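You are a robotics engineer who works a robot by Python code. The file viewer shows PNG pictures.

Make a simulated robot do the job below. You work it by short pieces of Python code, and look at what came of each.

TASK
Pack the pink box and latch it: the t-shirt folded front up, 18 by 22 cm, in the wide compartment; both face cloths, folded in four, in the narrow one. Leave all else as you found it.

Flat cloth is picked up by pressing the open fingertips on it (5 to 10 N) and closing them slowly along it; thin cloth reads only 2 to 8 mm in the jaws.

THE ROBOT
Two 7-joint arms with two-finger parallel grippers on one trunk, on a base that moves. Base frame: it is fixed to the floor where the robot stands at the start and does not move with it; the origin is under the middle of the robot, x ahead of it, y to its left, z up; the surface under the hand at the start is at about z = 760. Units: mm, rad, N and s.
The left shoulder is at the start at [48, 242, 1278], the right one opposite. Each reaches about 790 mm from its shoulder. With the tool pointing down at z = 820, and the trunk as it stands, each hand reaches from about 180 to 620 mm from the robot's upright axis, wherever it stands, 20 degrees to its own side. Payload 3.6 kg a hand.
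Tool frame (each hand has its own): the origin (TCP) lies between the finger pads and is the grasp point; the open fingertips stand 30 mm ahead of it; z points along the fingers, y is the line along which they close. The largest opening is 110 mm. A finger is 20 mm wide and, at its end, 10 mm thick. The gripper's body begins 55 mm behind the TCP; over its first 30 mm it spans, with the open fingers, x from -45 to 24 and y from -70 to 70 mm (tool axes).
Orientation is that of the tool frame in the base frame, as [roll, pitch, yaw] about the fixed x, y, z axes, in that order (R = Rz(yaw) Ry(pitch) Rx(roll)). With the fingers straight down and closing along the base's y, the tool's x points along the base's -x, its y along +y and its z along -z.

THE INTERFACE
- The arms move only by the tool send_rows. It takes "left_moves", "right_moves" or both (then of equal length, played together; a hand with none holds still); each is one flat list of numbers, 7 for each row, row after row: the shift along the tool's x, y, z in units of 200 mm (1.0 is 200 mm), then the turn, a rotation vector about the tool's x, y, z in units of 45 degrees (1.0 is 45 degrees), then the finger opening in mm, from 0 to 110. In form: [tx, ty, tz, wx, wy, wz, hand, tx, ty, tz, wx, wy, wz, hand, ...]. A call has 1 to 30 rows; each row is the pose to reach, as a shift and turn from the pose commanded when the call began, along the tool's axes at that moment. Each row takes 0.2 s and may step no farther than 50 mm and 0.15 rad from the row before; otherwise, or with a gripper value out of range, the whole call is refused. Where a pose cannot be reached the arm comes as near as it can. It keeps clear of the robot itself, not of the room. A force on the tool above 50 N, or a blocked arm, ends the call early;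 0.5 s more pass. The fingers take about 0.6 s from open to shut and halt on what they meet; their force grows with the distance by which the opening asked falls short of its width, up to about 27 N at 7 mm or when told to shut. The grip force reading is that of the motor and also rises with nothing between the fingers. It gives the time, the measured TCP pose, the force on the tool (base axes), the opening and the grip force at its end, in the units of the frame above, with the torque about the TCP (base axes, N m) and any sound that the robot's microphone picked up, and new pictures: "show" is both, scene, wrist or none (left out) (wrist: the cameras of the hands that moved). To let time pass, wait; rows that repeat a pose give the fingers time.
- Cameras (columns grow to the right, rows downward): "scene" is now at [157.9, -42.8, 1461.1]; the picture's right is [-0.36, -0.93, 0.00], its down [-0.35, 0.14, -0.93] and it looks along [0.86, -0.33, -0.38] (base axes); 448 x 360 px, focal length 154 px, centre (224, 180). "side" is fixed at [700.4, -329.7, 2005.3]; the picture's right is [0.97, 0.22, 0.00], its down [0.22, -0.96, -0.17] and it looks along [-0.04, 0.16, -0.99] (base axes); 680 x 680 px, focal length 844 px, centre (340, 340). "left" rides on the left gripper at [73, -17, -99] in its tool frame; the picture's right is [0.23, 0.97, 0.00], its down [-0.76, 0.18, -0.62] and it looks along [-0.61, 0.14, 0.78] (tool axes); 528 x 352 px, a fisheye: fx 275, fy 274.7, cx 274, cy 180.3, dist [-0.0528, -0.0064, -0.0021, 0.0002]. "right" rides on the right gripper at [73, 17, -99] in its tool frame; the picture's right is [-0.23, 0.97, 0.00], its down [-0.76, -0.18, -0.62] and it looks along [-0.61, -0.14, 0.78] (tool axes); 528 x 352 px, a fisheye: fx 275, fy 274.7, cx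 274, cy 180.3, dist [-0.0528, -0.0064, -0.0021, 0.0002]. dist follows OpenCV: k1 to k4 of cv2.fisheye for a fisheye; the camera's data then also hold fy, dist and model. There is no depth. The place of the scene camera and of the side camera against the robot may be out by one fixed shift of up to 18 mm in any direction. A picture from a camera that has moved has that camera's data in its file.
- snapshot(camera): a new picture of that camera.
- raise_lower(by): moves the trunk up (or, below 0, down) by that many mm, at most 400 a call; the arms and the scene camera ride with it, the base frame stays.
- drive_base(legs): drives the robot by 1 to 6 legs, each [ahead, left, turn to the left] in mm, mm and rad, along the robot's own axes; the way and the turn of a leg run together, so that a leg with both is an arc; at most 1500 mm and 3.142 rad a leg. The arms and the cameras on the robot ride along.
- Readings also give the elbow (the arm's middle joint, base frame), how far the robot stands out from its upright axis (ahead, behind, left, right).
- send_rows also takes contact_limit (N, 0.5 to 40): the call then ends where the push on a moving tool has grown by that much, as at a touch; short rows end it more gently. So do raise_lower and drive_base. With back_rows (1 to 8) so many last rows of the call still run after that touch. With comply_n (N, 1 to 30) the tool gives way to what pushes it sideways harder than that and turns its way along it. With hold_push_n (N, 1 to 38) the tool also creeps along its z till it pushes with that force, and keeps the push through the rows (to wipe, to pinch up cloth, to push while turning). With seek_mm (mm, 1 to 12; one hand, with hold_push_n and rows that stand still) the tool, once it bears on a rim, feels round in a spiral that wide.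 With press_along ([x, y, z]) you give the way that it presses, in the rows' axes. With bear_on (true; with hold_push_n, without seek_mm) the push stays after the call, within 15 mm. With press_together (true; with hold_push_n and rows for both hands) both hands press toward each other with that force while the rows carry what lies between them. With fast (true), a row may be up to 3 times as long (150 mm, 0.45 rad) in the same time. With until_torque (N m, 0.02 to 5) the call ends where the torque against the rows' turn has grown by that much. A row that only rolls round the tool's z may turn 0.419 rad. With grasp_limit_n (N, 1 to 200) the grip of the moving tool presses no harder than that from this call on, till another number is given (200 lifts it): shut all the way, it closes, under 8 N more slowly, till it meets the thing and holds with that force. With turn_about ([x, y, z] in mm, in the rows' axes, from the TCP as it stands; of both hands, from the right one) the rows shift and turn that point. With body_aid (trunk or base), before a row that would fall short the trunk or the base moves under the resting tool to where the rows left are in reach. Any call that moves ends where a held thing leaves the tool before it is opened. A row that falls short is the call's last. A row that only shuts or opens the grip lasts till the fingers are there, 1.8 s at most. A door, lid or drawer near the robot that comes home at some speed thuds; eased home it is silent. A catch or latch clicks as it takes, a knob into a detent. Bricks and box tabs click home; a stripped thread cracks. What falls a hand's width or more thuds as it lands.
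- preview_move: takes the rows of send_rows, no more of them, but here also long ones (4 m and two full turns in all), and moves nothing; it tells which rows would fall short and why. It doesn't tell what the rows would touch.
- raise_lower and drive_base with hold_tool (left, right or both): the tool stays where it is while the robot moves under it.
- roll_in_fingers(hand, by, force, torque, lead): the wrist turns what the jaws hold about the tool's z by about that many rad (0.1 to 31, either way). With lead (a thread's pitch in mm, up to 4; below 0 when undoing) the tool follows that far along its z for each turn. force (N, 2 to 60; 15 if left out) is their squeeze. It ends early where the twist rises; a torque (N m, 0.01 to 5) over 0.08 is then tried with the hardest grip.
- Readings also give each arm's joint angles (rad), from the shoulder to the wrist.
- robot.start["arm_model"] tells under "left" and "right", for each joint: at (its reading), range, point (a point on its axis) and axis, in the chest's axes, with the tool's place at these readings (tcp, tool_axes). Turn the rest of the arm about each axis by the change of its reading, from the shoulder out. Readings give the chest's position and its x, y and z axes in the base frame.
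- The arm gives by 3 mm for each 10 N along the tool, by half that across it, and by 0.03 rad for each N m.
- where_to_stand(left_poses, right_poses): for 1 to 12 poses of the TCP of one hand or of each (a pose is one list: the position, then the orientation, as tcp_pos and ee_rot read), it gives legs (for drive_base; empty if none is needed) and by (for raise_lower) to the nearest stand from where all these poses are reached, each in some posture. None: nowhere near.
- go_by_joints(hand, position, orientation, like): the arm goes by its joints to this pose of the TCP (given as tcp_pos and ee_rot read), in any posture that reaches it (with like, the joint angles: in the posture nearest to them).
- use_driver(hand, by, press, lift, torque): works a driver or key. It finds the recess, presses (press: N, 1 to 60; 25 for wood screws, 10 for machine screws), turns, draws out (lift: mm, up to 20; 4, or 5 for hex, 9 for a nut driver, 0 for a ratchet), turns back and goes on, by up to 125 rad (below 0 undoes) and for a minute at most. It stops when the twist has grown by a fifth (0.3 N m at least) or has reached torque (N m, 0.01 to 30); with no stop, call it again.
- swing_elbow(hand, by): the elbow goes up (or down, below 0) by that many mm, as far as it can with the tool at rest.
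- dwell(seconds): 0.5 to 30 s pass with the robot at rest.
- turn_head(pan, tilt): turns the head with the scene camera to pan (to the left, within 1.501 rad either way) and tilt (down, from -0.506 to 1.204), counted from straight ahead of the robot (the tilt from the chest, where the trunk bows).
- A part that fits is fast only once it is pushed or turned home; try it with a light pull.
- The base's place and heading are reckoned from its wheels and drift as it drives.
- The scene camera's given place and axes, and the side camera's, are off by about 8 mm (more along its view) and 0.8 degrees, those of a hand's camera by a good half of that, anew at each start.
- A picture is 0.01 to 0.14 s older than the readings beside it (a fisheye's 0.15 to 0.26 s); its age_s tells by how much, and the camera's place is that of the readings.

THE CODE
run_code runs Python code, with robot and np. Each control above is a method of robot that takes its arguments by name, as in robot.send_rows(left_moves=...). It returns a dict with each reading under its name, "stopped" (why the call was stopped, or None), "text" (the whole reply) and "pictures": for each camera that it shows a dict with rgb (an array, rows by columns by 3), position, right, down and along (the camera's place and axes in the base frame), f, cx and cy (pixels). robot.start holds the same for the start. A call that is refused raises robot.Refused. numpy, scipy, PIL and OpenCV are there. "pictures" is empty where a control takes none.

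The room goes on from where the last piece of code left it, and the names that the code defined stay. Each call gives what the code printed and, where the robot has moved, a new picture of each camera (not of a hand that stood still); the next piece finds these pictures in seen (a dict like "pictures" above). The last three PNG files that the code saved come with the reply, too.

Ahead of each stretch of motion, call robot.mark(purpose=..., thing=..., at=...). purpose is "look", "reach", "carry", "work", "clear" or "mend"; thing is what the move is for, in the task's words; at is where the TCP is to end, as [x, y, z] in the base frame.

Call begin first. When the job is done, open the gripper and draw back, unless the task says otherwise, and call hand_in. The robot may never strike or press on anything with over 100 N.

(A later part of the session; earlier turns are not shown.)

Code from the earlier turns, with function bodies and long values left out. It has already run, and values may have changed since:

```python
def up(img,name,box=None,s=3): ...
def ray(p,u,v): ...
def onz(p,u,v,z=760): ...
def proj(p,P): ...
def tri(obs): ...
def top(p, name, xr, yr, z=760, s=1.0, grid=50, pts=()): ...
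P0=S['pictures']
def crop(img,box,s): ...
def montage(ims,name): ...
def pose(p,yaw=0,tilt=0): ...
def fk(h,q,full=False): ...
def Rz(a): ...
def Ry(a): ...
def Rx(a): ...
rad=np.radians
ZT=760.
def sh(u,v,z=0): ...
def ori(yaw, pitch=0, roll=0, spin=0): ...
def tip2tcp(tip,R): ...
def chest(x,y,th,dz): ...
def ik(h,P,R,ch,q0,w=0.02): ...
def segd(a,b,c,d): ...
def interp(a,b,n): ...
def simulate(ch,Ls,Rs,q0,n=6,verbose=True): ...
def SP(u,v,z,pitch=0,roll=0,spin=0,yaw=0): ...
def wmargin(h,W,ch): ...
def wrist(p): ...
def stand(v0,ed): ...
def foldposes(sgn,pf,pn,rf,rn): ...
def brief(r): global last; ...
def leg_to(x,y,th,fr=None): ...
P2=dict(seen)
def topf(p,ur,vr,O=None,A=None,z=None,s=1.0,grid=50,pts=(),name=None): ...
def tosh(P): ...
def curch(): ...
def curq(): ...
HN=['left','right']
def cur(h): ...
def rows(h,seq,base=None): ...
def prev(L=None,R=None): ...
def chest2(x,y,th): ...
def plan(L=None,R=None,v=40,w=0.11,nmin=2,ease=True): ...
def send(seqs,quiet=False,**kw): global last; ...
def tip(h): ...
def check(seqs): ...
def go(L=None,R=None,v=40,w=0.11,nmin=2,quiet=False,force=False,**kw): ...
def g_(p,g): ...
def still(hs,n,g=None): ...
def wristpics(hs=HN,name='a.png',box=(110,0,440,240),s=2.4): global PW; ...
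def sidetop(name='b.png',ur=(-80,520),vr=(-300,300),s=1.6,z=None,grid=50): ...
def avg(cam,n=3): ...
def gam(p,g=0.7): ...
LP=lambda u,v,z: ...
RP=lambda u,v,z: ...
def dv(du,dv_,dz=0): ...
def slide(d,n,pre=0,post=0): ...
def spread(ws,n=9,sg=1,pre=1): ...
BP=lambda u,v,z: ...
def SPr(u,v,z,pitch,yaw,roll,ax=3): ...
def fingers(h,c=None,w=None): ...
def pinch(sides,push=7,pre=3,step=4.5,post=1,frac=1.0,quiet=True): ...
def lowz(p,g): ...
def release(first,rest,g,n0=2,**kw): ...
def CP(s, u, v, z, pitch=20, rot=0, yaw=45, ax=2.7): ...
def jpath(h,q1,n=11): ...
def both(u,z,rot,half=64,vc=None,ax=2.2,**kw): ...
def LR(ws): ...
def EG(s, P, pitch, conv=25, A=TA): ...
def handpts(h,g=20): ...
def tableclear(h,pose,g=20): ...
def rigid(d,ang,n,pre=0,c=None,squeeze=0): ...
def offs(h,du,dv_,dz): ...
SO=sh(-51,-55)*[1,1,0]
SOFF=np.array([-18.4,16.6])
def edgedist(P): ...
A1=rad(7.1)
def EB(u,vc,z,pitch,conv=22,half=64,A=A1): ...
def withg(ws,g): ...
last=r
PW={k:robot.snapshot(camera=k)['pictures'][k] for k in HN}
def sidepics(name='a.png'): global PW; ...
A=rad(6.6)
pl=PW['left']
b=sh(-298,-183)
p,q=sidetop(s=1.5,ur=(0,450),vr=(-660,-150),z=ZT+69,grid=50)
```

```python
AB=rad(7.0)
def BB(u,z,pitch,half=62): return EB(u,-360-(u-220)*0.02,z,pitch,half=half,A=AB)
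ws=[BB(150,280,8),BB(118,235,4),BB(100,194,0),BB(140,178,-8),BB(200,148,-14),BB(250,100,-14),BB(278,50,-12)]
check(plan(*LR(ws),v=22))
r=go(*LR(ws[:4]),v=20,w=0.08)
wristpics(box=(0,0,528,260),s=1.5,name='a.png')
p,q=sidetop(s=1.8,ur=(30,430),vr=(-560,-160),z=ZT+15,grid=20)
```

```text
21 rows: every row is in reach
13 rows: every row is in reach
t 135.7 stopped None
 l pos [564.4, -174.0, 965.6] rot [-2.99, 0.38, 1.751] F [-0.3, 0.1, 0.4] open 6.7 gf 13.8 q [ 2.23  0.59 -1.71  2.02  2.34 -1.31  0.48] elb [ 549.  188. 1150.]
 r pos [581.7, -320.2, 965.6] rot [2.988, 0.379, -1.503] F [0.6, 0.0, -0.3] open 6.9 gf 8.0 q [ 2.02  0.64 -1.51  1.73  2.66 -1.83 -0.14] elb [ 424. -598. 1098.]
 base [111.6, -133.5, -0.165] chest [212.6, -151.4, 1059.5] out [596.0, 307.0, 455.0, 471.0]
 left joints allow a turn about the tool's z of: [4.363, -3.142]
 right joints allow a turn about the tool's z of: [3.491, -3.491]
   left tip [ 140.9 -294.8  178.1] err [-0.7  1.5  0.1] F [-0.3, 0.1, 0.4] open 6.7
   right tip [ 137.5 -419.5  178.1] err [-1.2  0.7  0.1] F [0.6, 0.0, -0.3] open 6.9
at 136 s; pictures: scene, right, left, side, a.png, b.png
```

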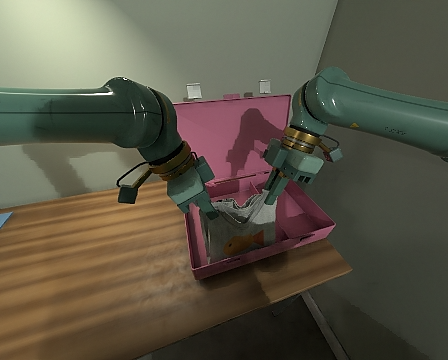

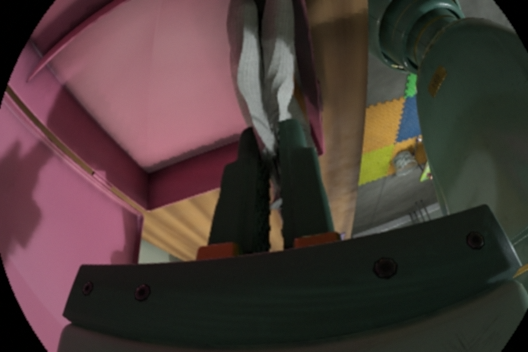

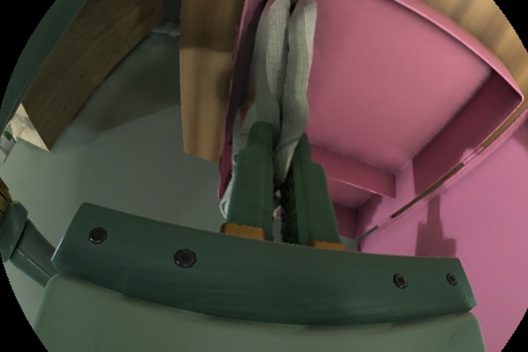

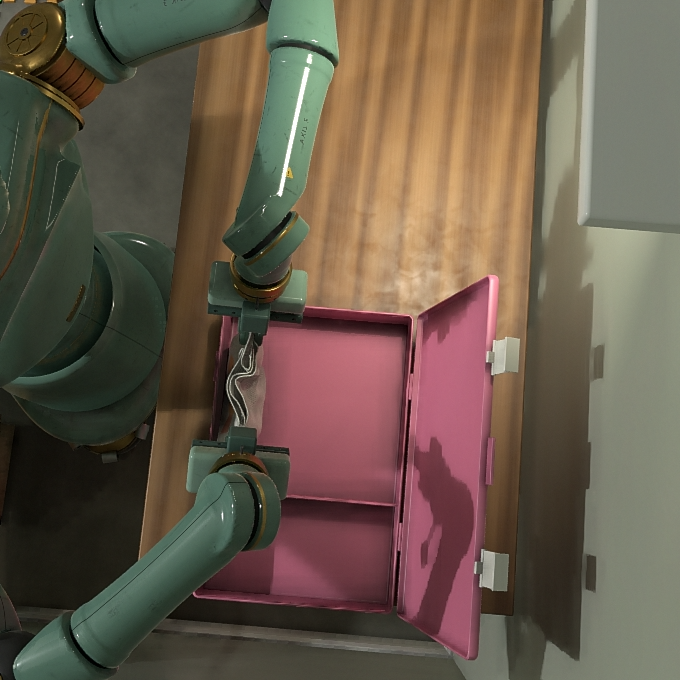

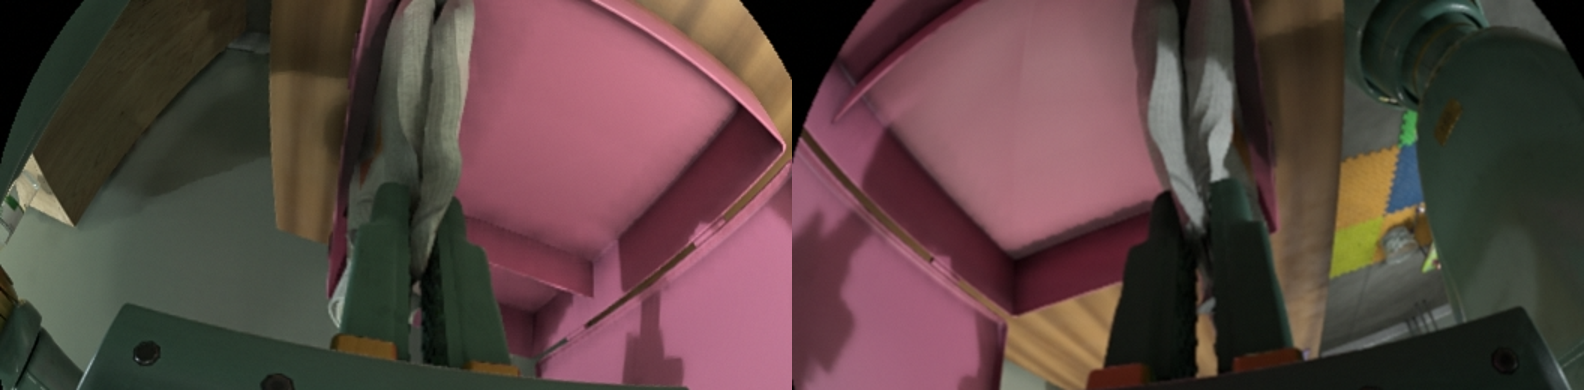

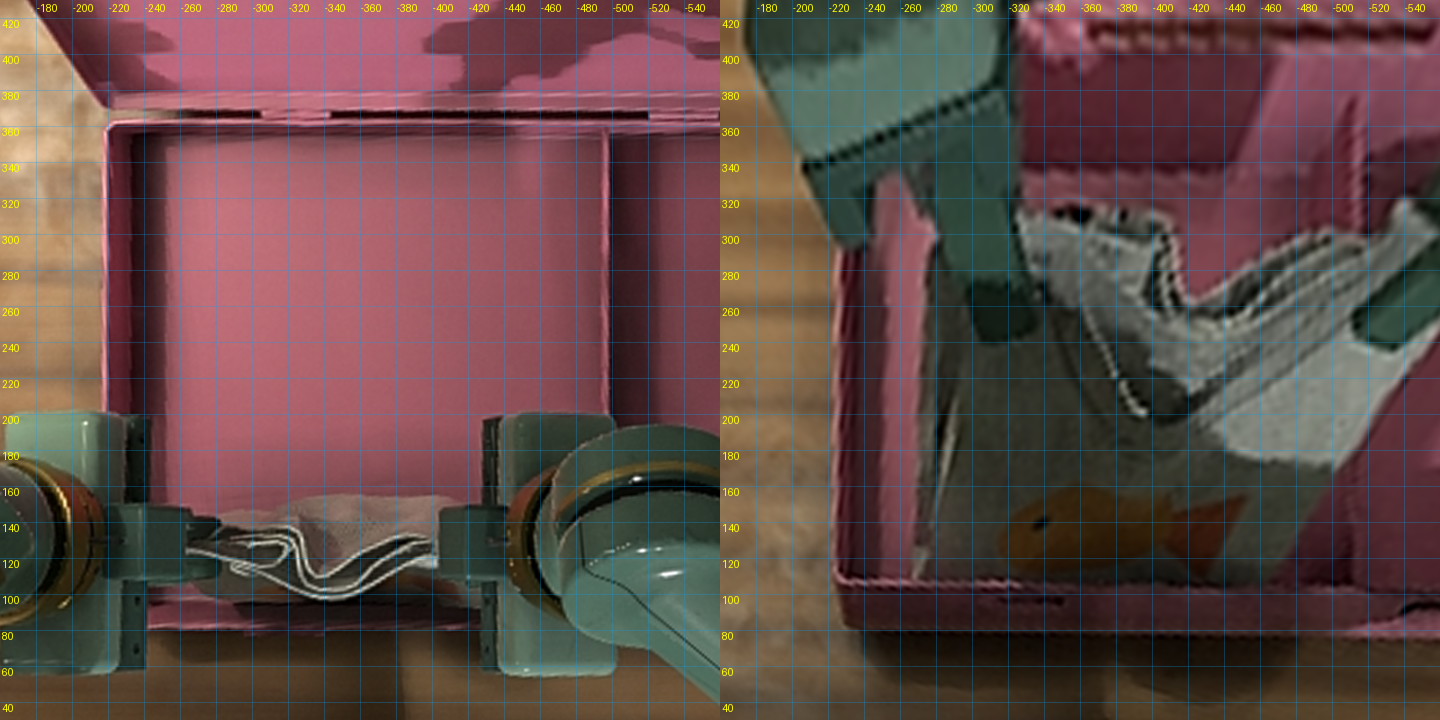

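```python
r=go(*LR([BB(198,146,-14,63),BB(248,98,-14,64),BB(274,48,-12,65)]),v=18,w=0.08)
sidepics()
p,q=sidetop(s=1.8,ur=(30,430),vr=(-560,-160),z=ZT+20,grid=20)
```

```text
13 rows: every row is in reach
t 139.5 stopped None
 l pos [698.8, -156.8, 834.7] rot [-2.917, 0.376, 1.779] F [0.4, -0.5, 1.1] open 6.7 gf 13.5 q [ 1.86  0.51 -1.72  1.45  2.31 -1.34 -0.02] elb [ 577.  162. 1051.]
 r pos [719.6, -306.8, 836.1] rot [2.914, 0.379, -1.533] F [-0.9, 0.5, 0.2] open 6.9 gf 8.2 q [ 1.76  0.18 -1.52  0.79  2.54 -1.94 -0.58] elb [ 494. -472. 1025.]
 base [111.6, -133.5, -0.165] chest [212.8, -151.2, 1059.7] out [744.0, 307.0, 438.0, 336.0]
 left joints allow a turn about the tool's z of: [3.316, -3.491]
 right joints allow a turn about the tool's z of: [3.665, -2.967]
   left tip [ 274.5 -296.9   47.5] err [-0.8 -0.9 -0.5] F [0.4, -0.5, 1.1] open 6.7
   right tip [ 274.1 -425.8   48.9] err [1.4 0.4 0.9] F [-0.9, 0.5, 0.2] open 6.9
at 139 s; pictures: scene, right, left, side, a.png, b.png
```

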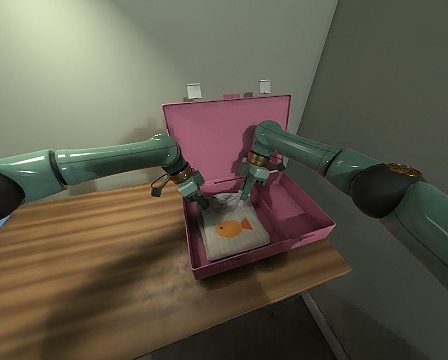

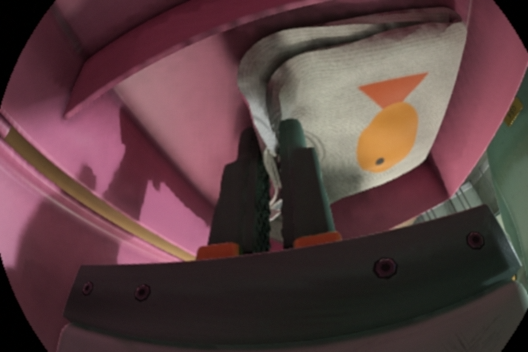

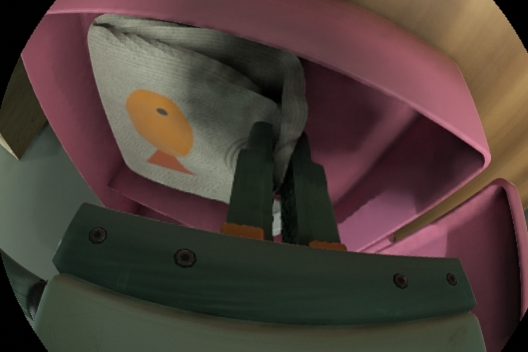

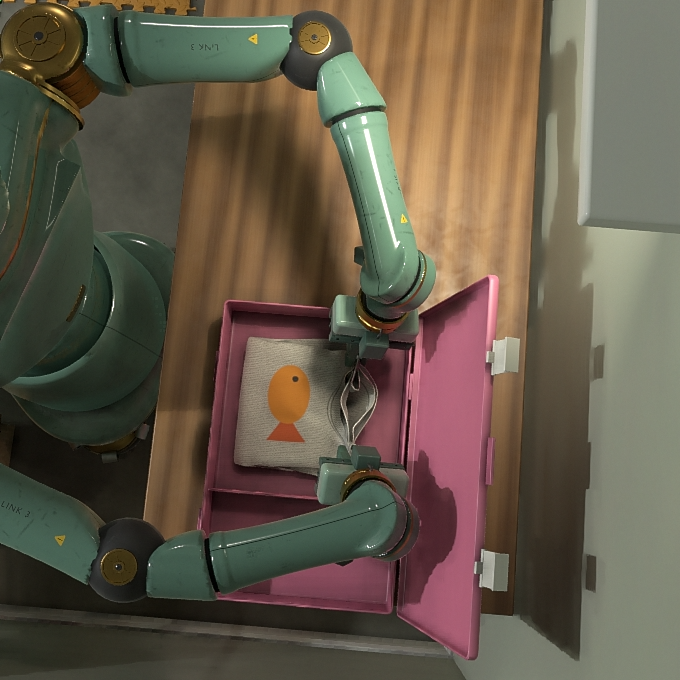

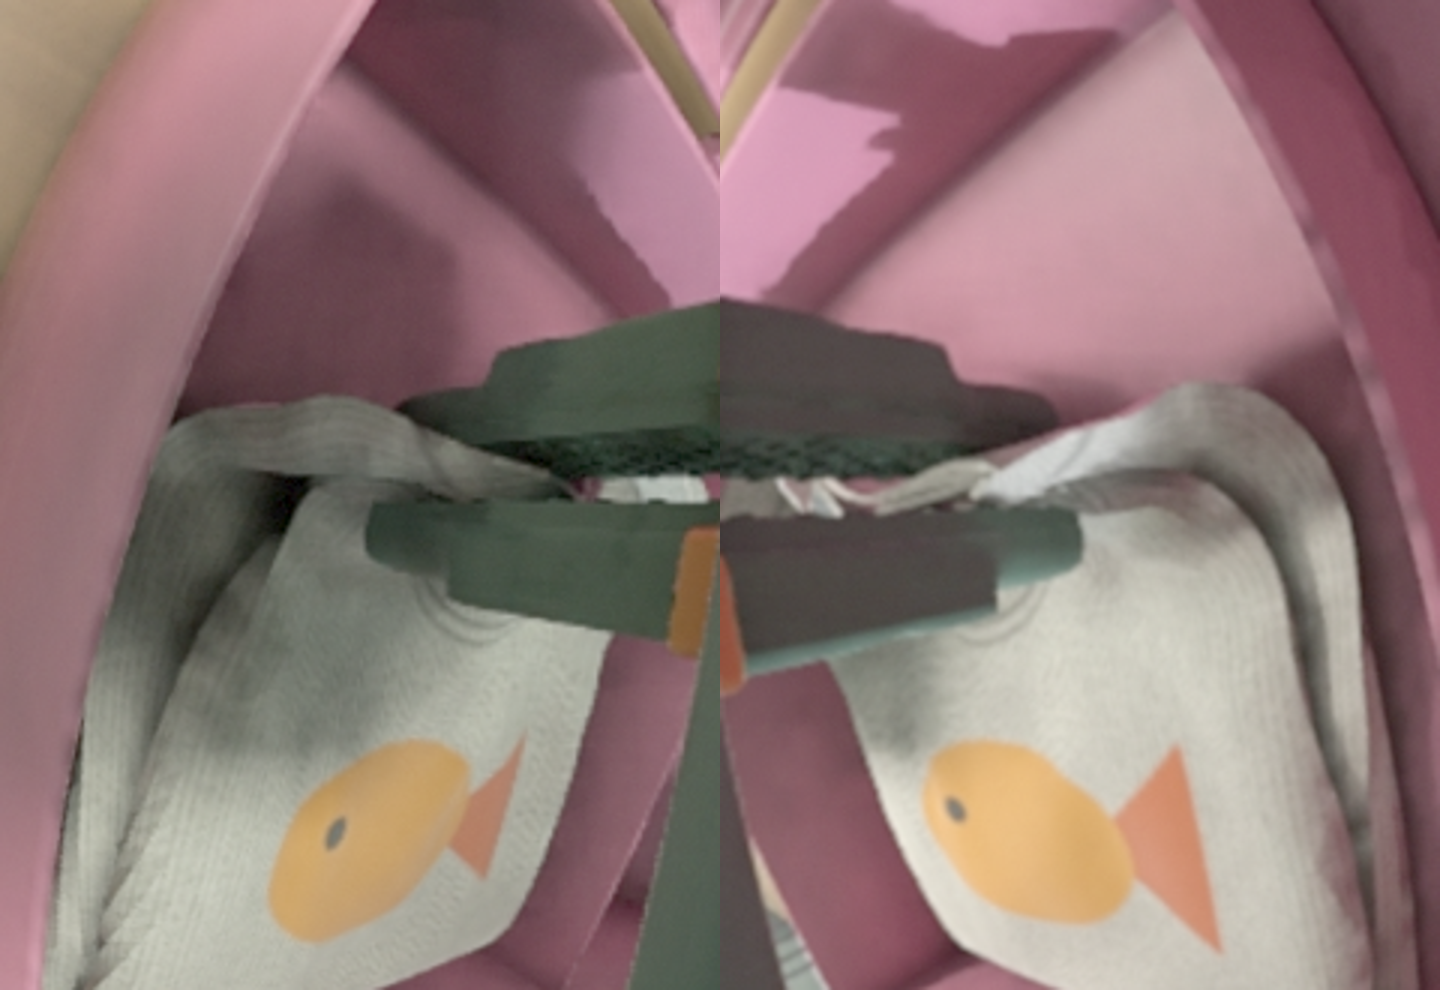

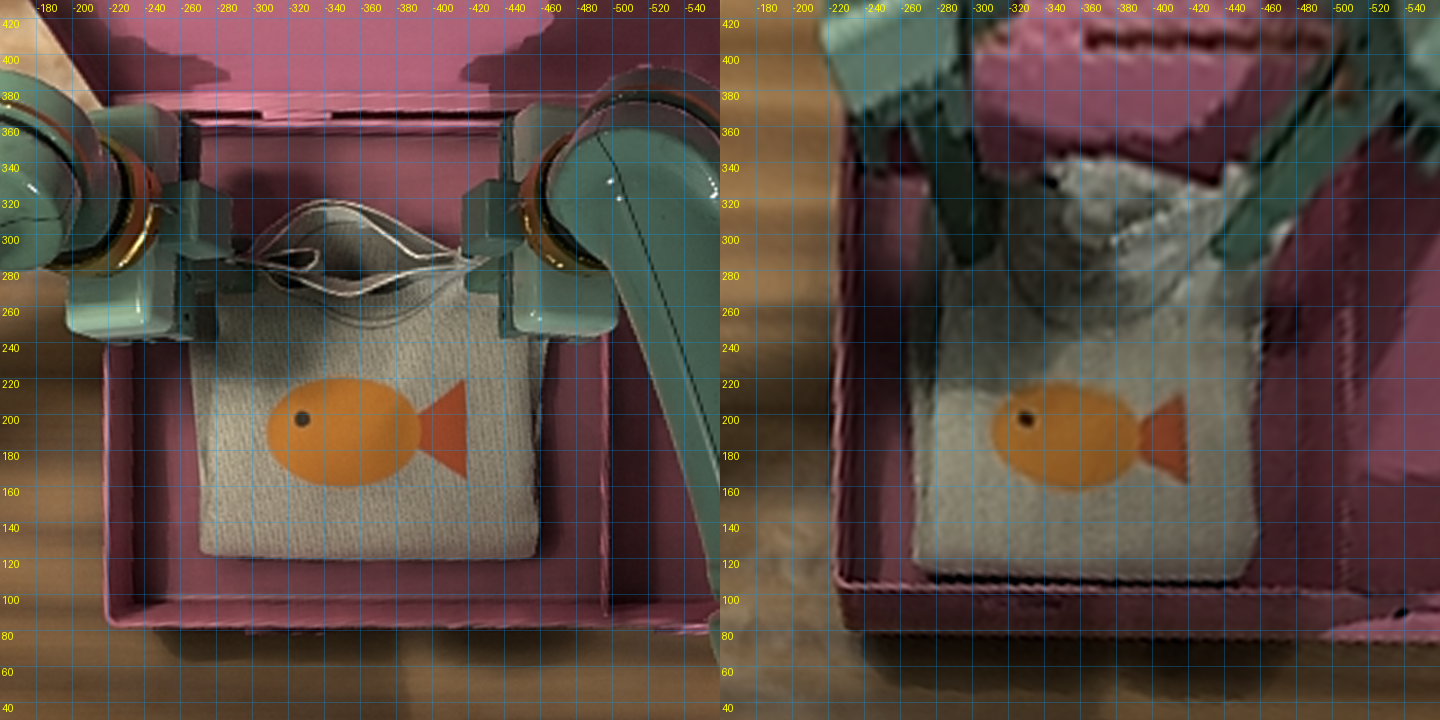

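```python
robot.mark(purpose="clear",thing="t-shirt",at=list(map(float,BB(270,135,15,72)[0][0])))
f=BB(283,49,-7,65); L,R=LR([BB(298,50,3,65),BB(309,54,11,65),BB(305,100,14,68),BB(270,135,15,72)])
r=release({'left':f[0],'right':f[1]},{'left':L,'right':R},28,v=18,w=0.1)
sidepics()
p,q=sidetop(s=1.8,ur=(30,430),vr=(-560,-160),z=ZT+20,grid=20)
```

```text
lowest {'left': np.float64(42.4), 'right': np.float64(42.4)}
12 rows: every row is in reach
   left tip [ 273.2 -289.9  134.1] err [ 1.8 -0.5 -1. ] F [-0.3, -1.4, -0.3] open 28.4
   right tip [ 267.7 -433.6  135.7] err [-0.8 -0.6  0.7] F [-1.0, -0.7, -0.7] open 28.0
at 142 s; pictures: scene, right, left, side, a.png, b.png
```

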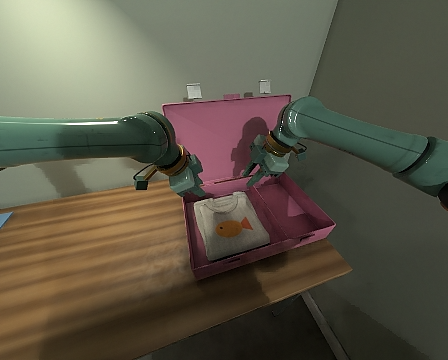

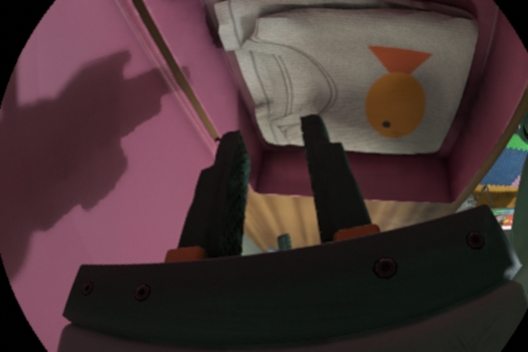

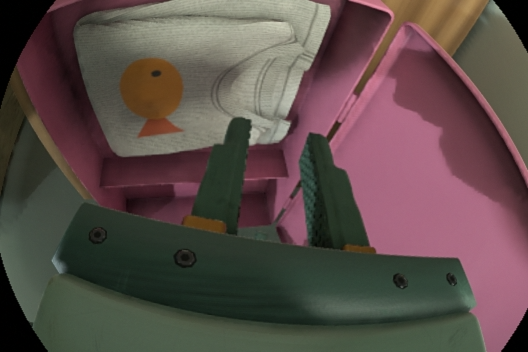

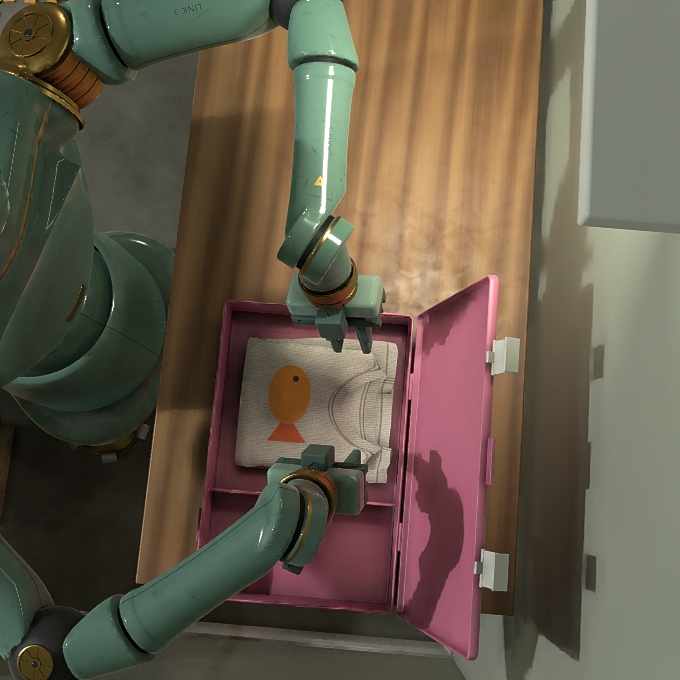

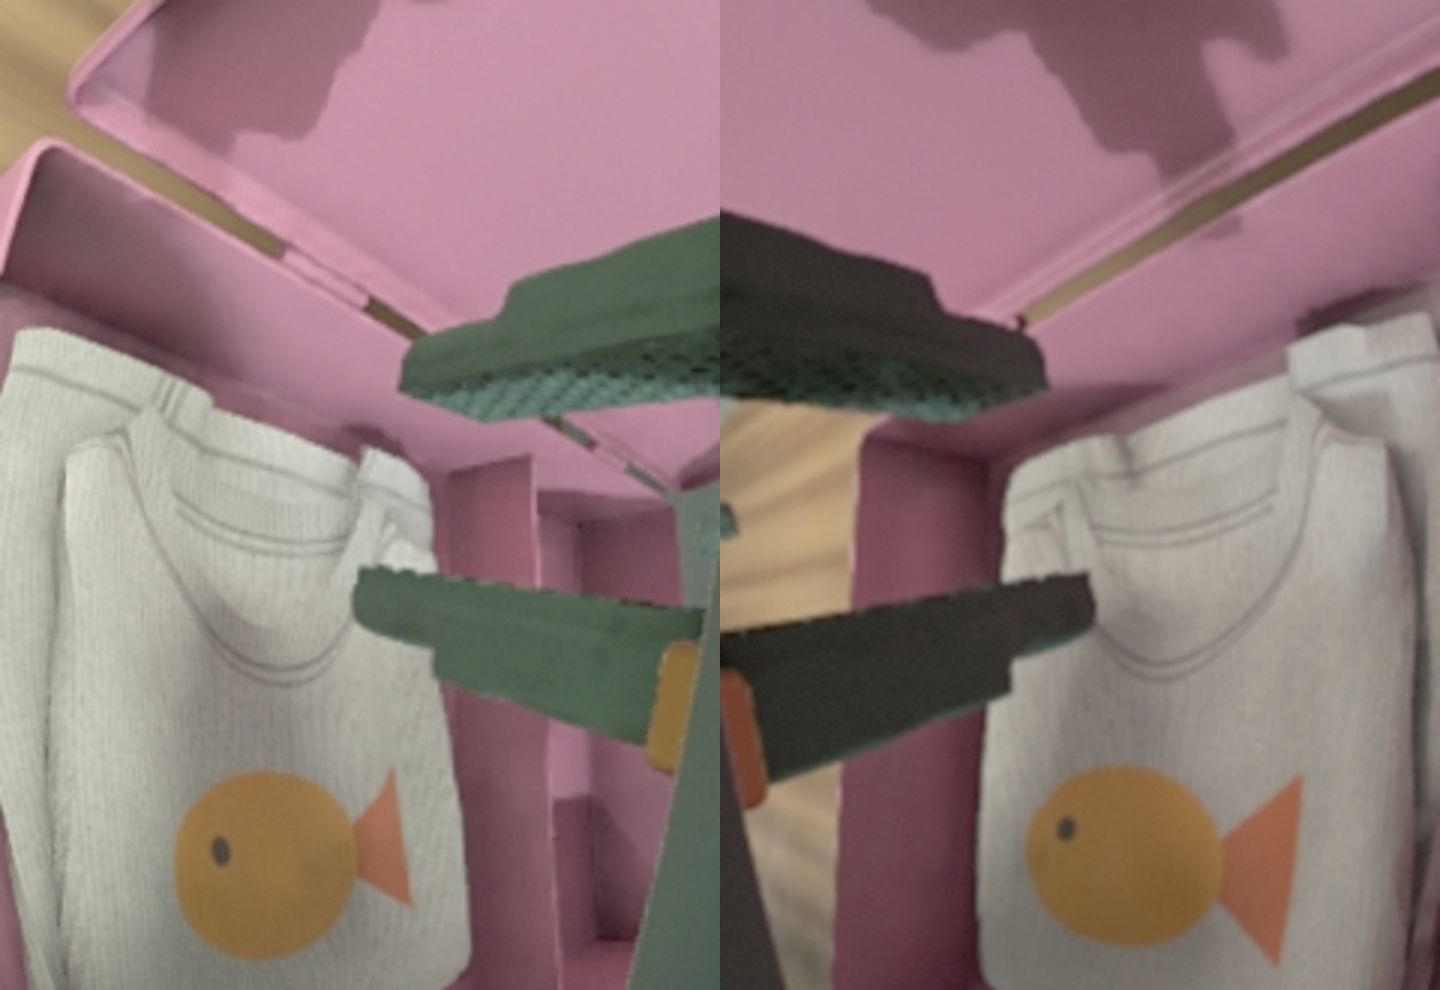

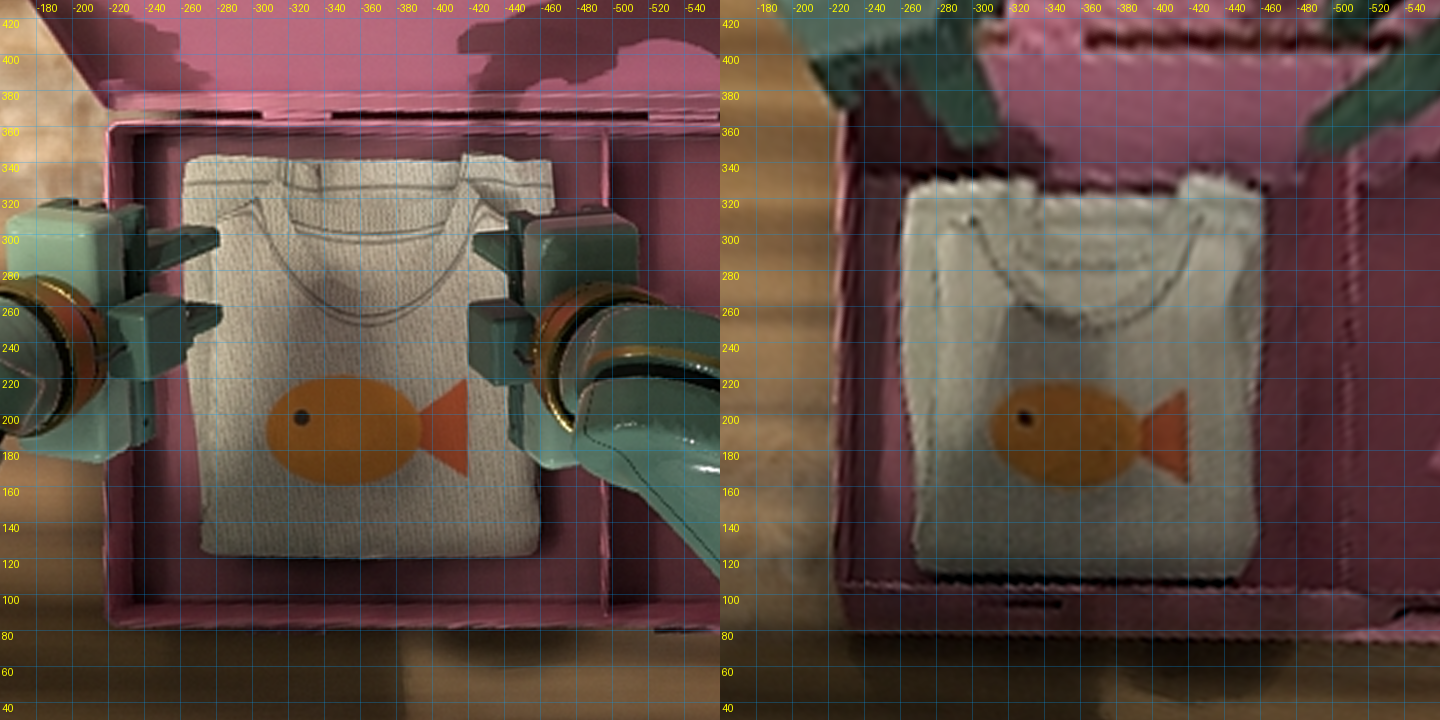

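```python
def TK(vl,vr,z,u=268,conv=1): return EG(1,sh(u+2,vl,z),0,conv,AB),EG(-1,sh(u-2,vr,z),0,conv,AB)
robot.mark(purpose="work",thing="t-shirt",at=list(map(float,TK(-269,-461,6)[0][0])))
w=TK(-248,-479,82)
r=go([g_(w[0],96)],[g_(w[1],96)],v=20,w=0.1)
sidepics()
montage([topf(gam(PW['left']),(150,380),(-330,-200),s=3,grid=10,z=ZT+69,pts=fingers('left')),topf(gam(PW['left']),(150,380),(-330,-200),s=3,grid=10,z=ZT+8,pts=fingers('left')),
 topf(gam(PW['right']),(150,380),(-530,-400),s=3,grid=10,z=ZT+8,pts=fingers('right')),topf(gam(PW['right']),(150,380),(-530,-400),s=3,grid=10,z=ZT+50,pts=fingers('right'))],'b.png')
p=robot.snapshot(camera='side')['pictures']['side']
topf(p,(150,400),(-540,-190),O=SO+dv(*SOFF),z=ZT+82,s=4,grid=10,pts=fingers('left')+fingers('right'),name='c.png')
```

```text
6 rows: every row is in reach
t 144.7 stopped None
 l pos [683.6, -120.0, 873.1] rot [-3.141, 0.018, 1.694] F [-0.6, -0.2, 1.2] open 96.2 gf 0.1 q [ 2.12  0.44 -1.91  1.61  2.28 -1.59  0.29] elb [ 570.  142. 1121.]
 r pos [713.8, -349.7, 871.0] rot [-3.137, 0.02, -1.445] F [0.2, -0.6, -0.5] open 96.1 gf 0.0 q [ 1.9   0.35 -1.62  1.23  2.23 -1.86 -0.39] elb [ 477. -520. 1068.]
 base [111.6, -133.5, -0.165] chest [212.9, -151.1, 1059.8] out [693.0, 307.0, 423.0, 388.0]
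 left joints allow a turn about the tool's z of: [4.014, -3.142]
 right joints allow a turn about the tool's z of: [3.84, -3.142]
   left tip [ 270.6 -247.7   83.1] err [0.6 0.4 1.1] F [-0.6, -0.2, 1.2] open 96.2
   right tip [ 267.9 -478.3   81. ] err [ 1.7  0.9 -1. ] F [0.2, -0.6, -0.5] open 96.1
at 145 s; pictures: scene, right, left, side, a.png, b.png, c.png
```

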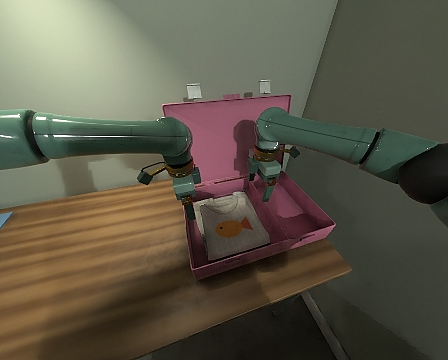

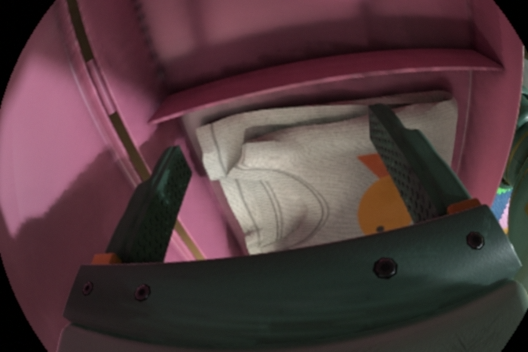

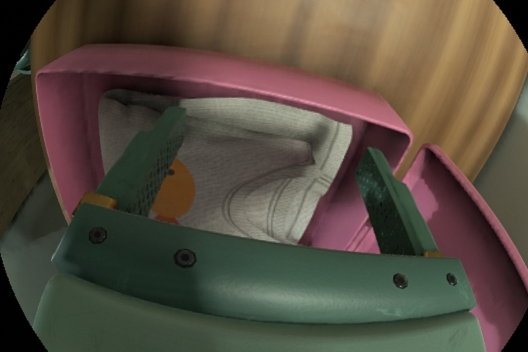

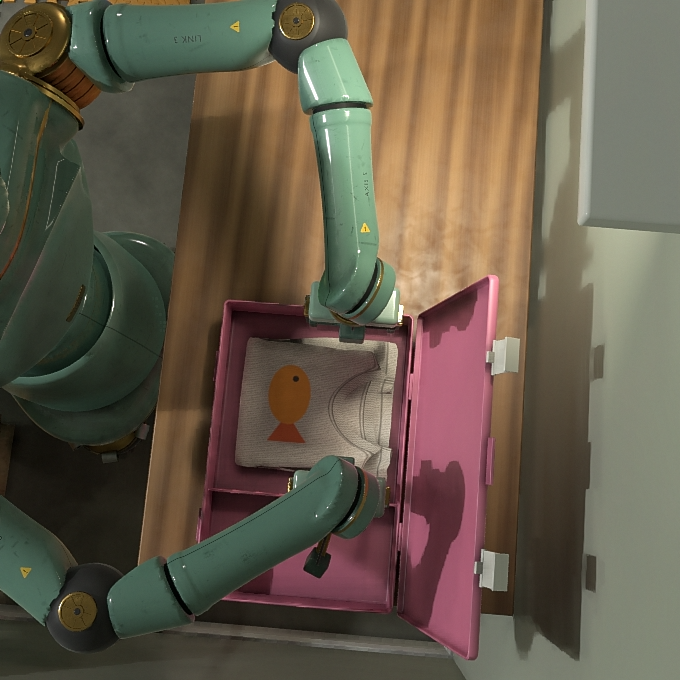

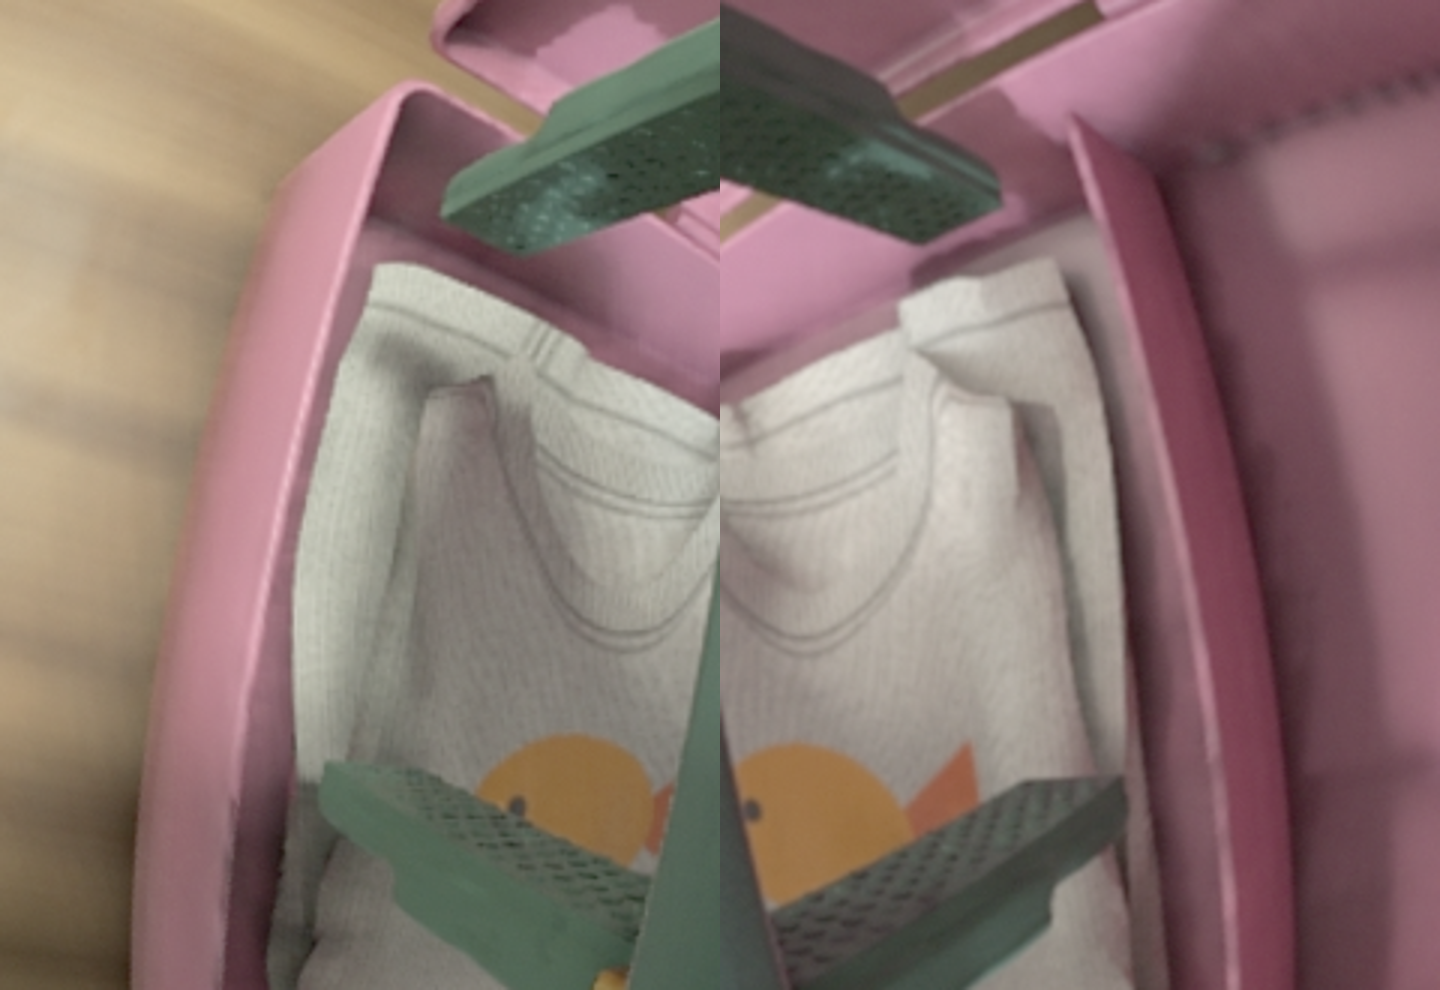

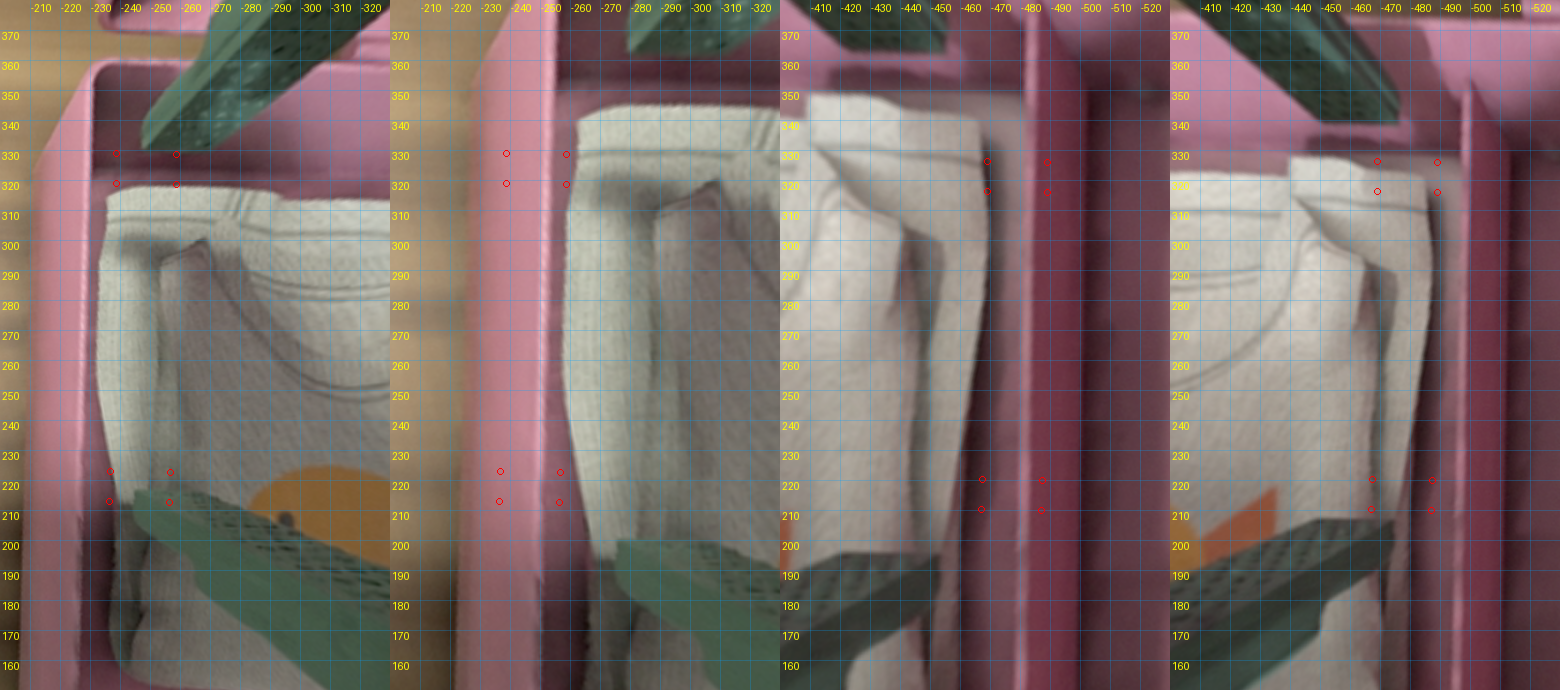

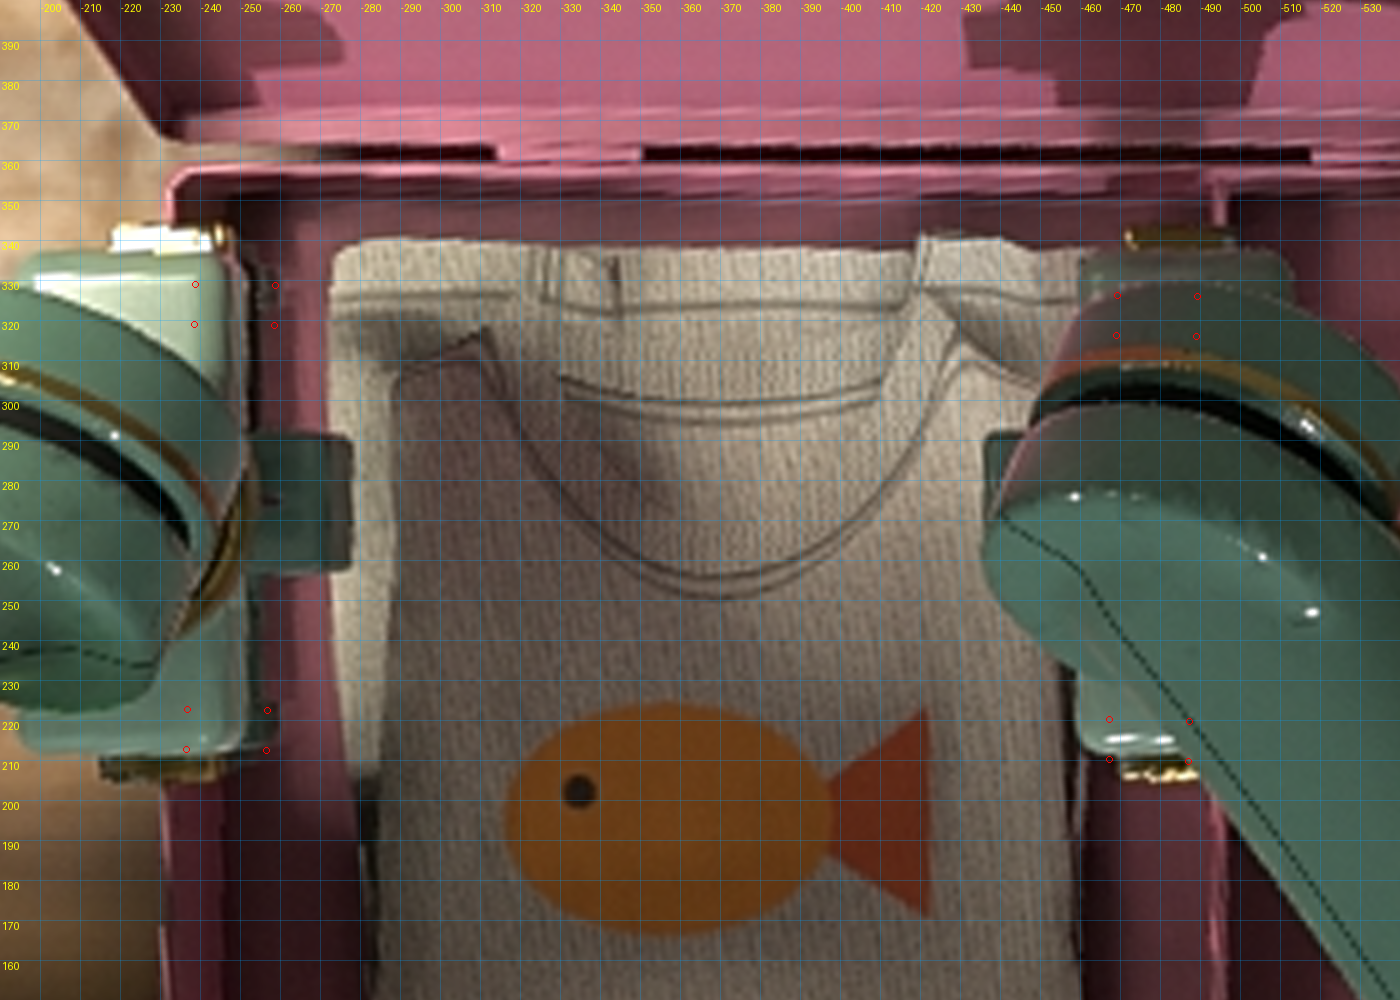

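```python
w1=TK(-245.5,-480.5,50,u=277); w2=TK(-245.5,-480.5,6.5,u=277)
r=go([g_(w1[0],66),w2[0]],[g_(w1[1],66),w2[1]],v=18,quiet=True)
sidepics('c.png')
if max(np.linalg.norm(r[h+'_force']) for h in HN)<3:
    w=TK(-269,-461,6,u=277)
    r=go([w[0]],[w[1]],v=6,quiet=True)
sidepics(); p,q=sidetop(s=1.8,ur=(30,430),vr=(-560,-160),z=ZT+12,grid=20)
```

```text
5 rows: every row is in reach
   left tip [ 277.7 -243.8    6.8] err [-1.6  1.5  0.3] F [-0.1, 0.1, -0.3] open 66.4
   right tip [ 274.  -481.     7.3] err [-1.  -0.7  0.8] F [0.5, 0.5, 1.2] open 67.3
5 rows: every row is in reach
   left tip [ 280.  -271.6    5.7] err [ 1.4 -2.4 -0.3] F [0.7, 0.1, 0.4] open 66.4
   right tip [ 276.4 -461.3    5. ] err [ 1.4  0.  -1. ] F [-1.0, -0.8, 0.0] open 66.2
at 148 s; pictures: scene, right, left, side, c.png, a.png, b.png
```

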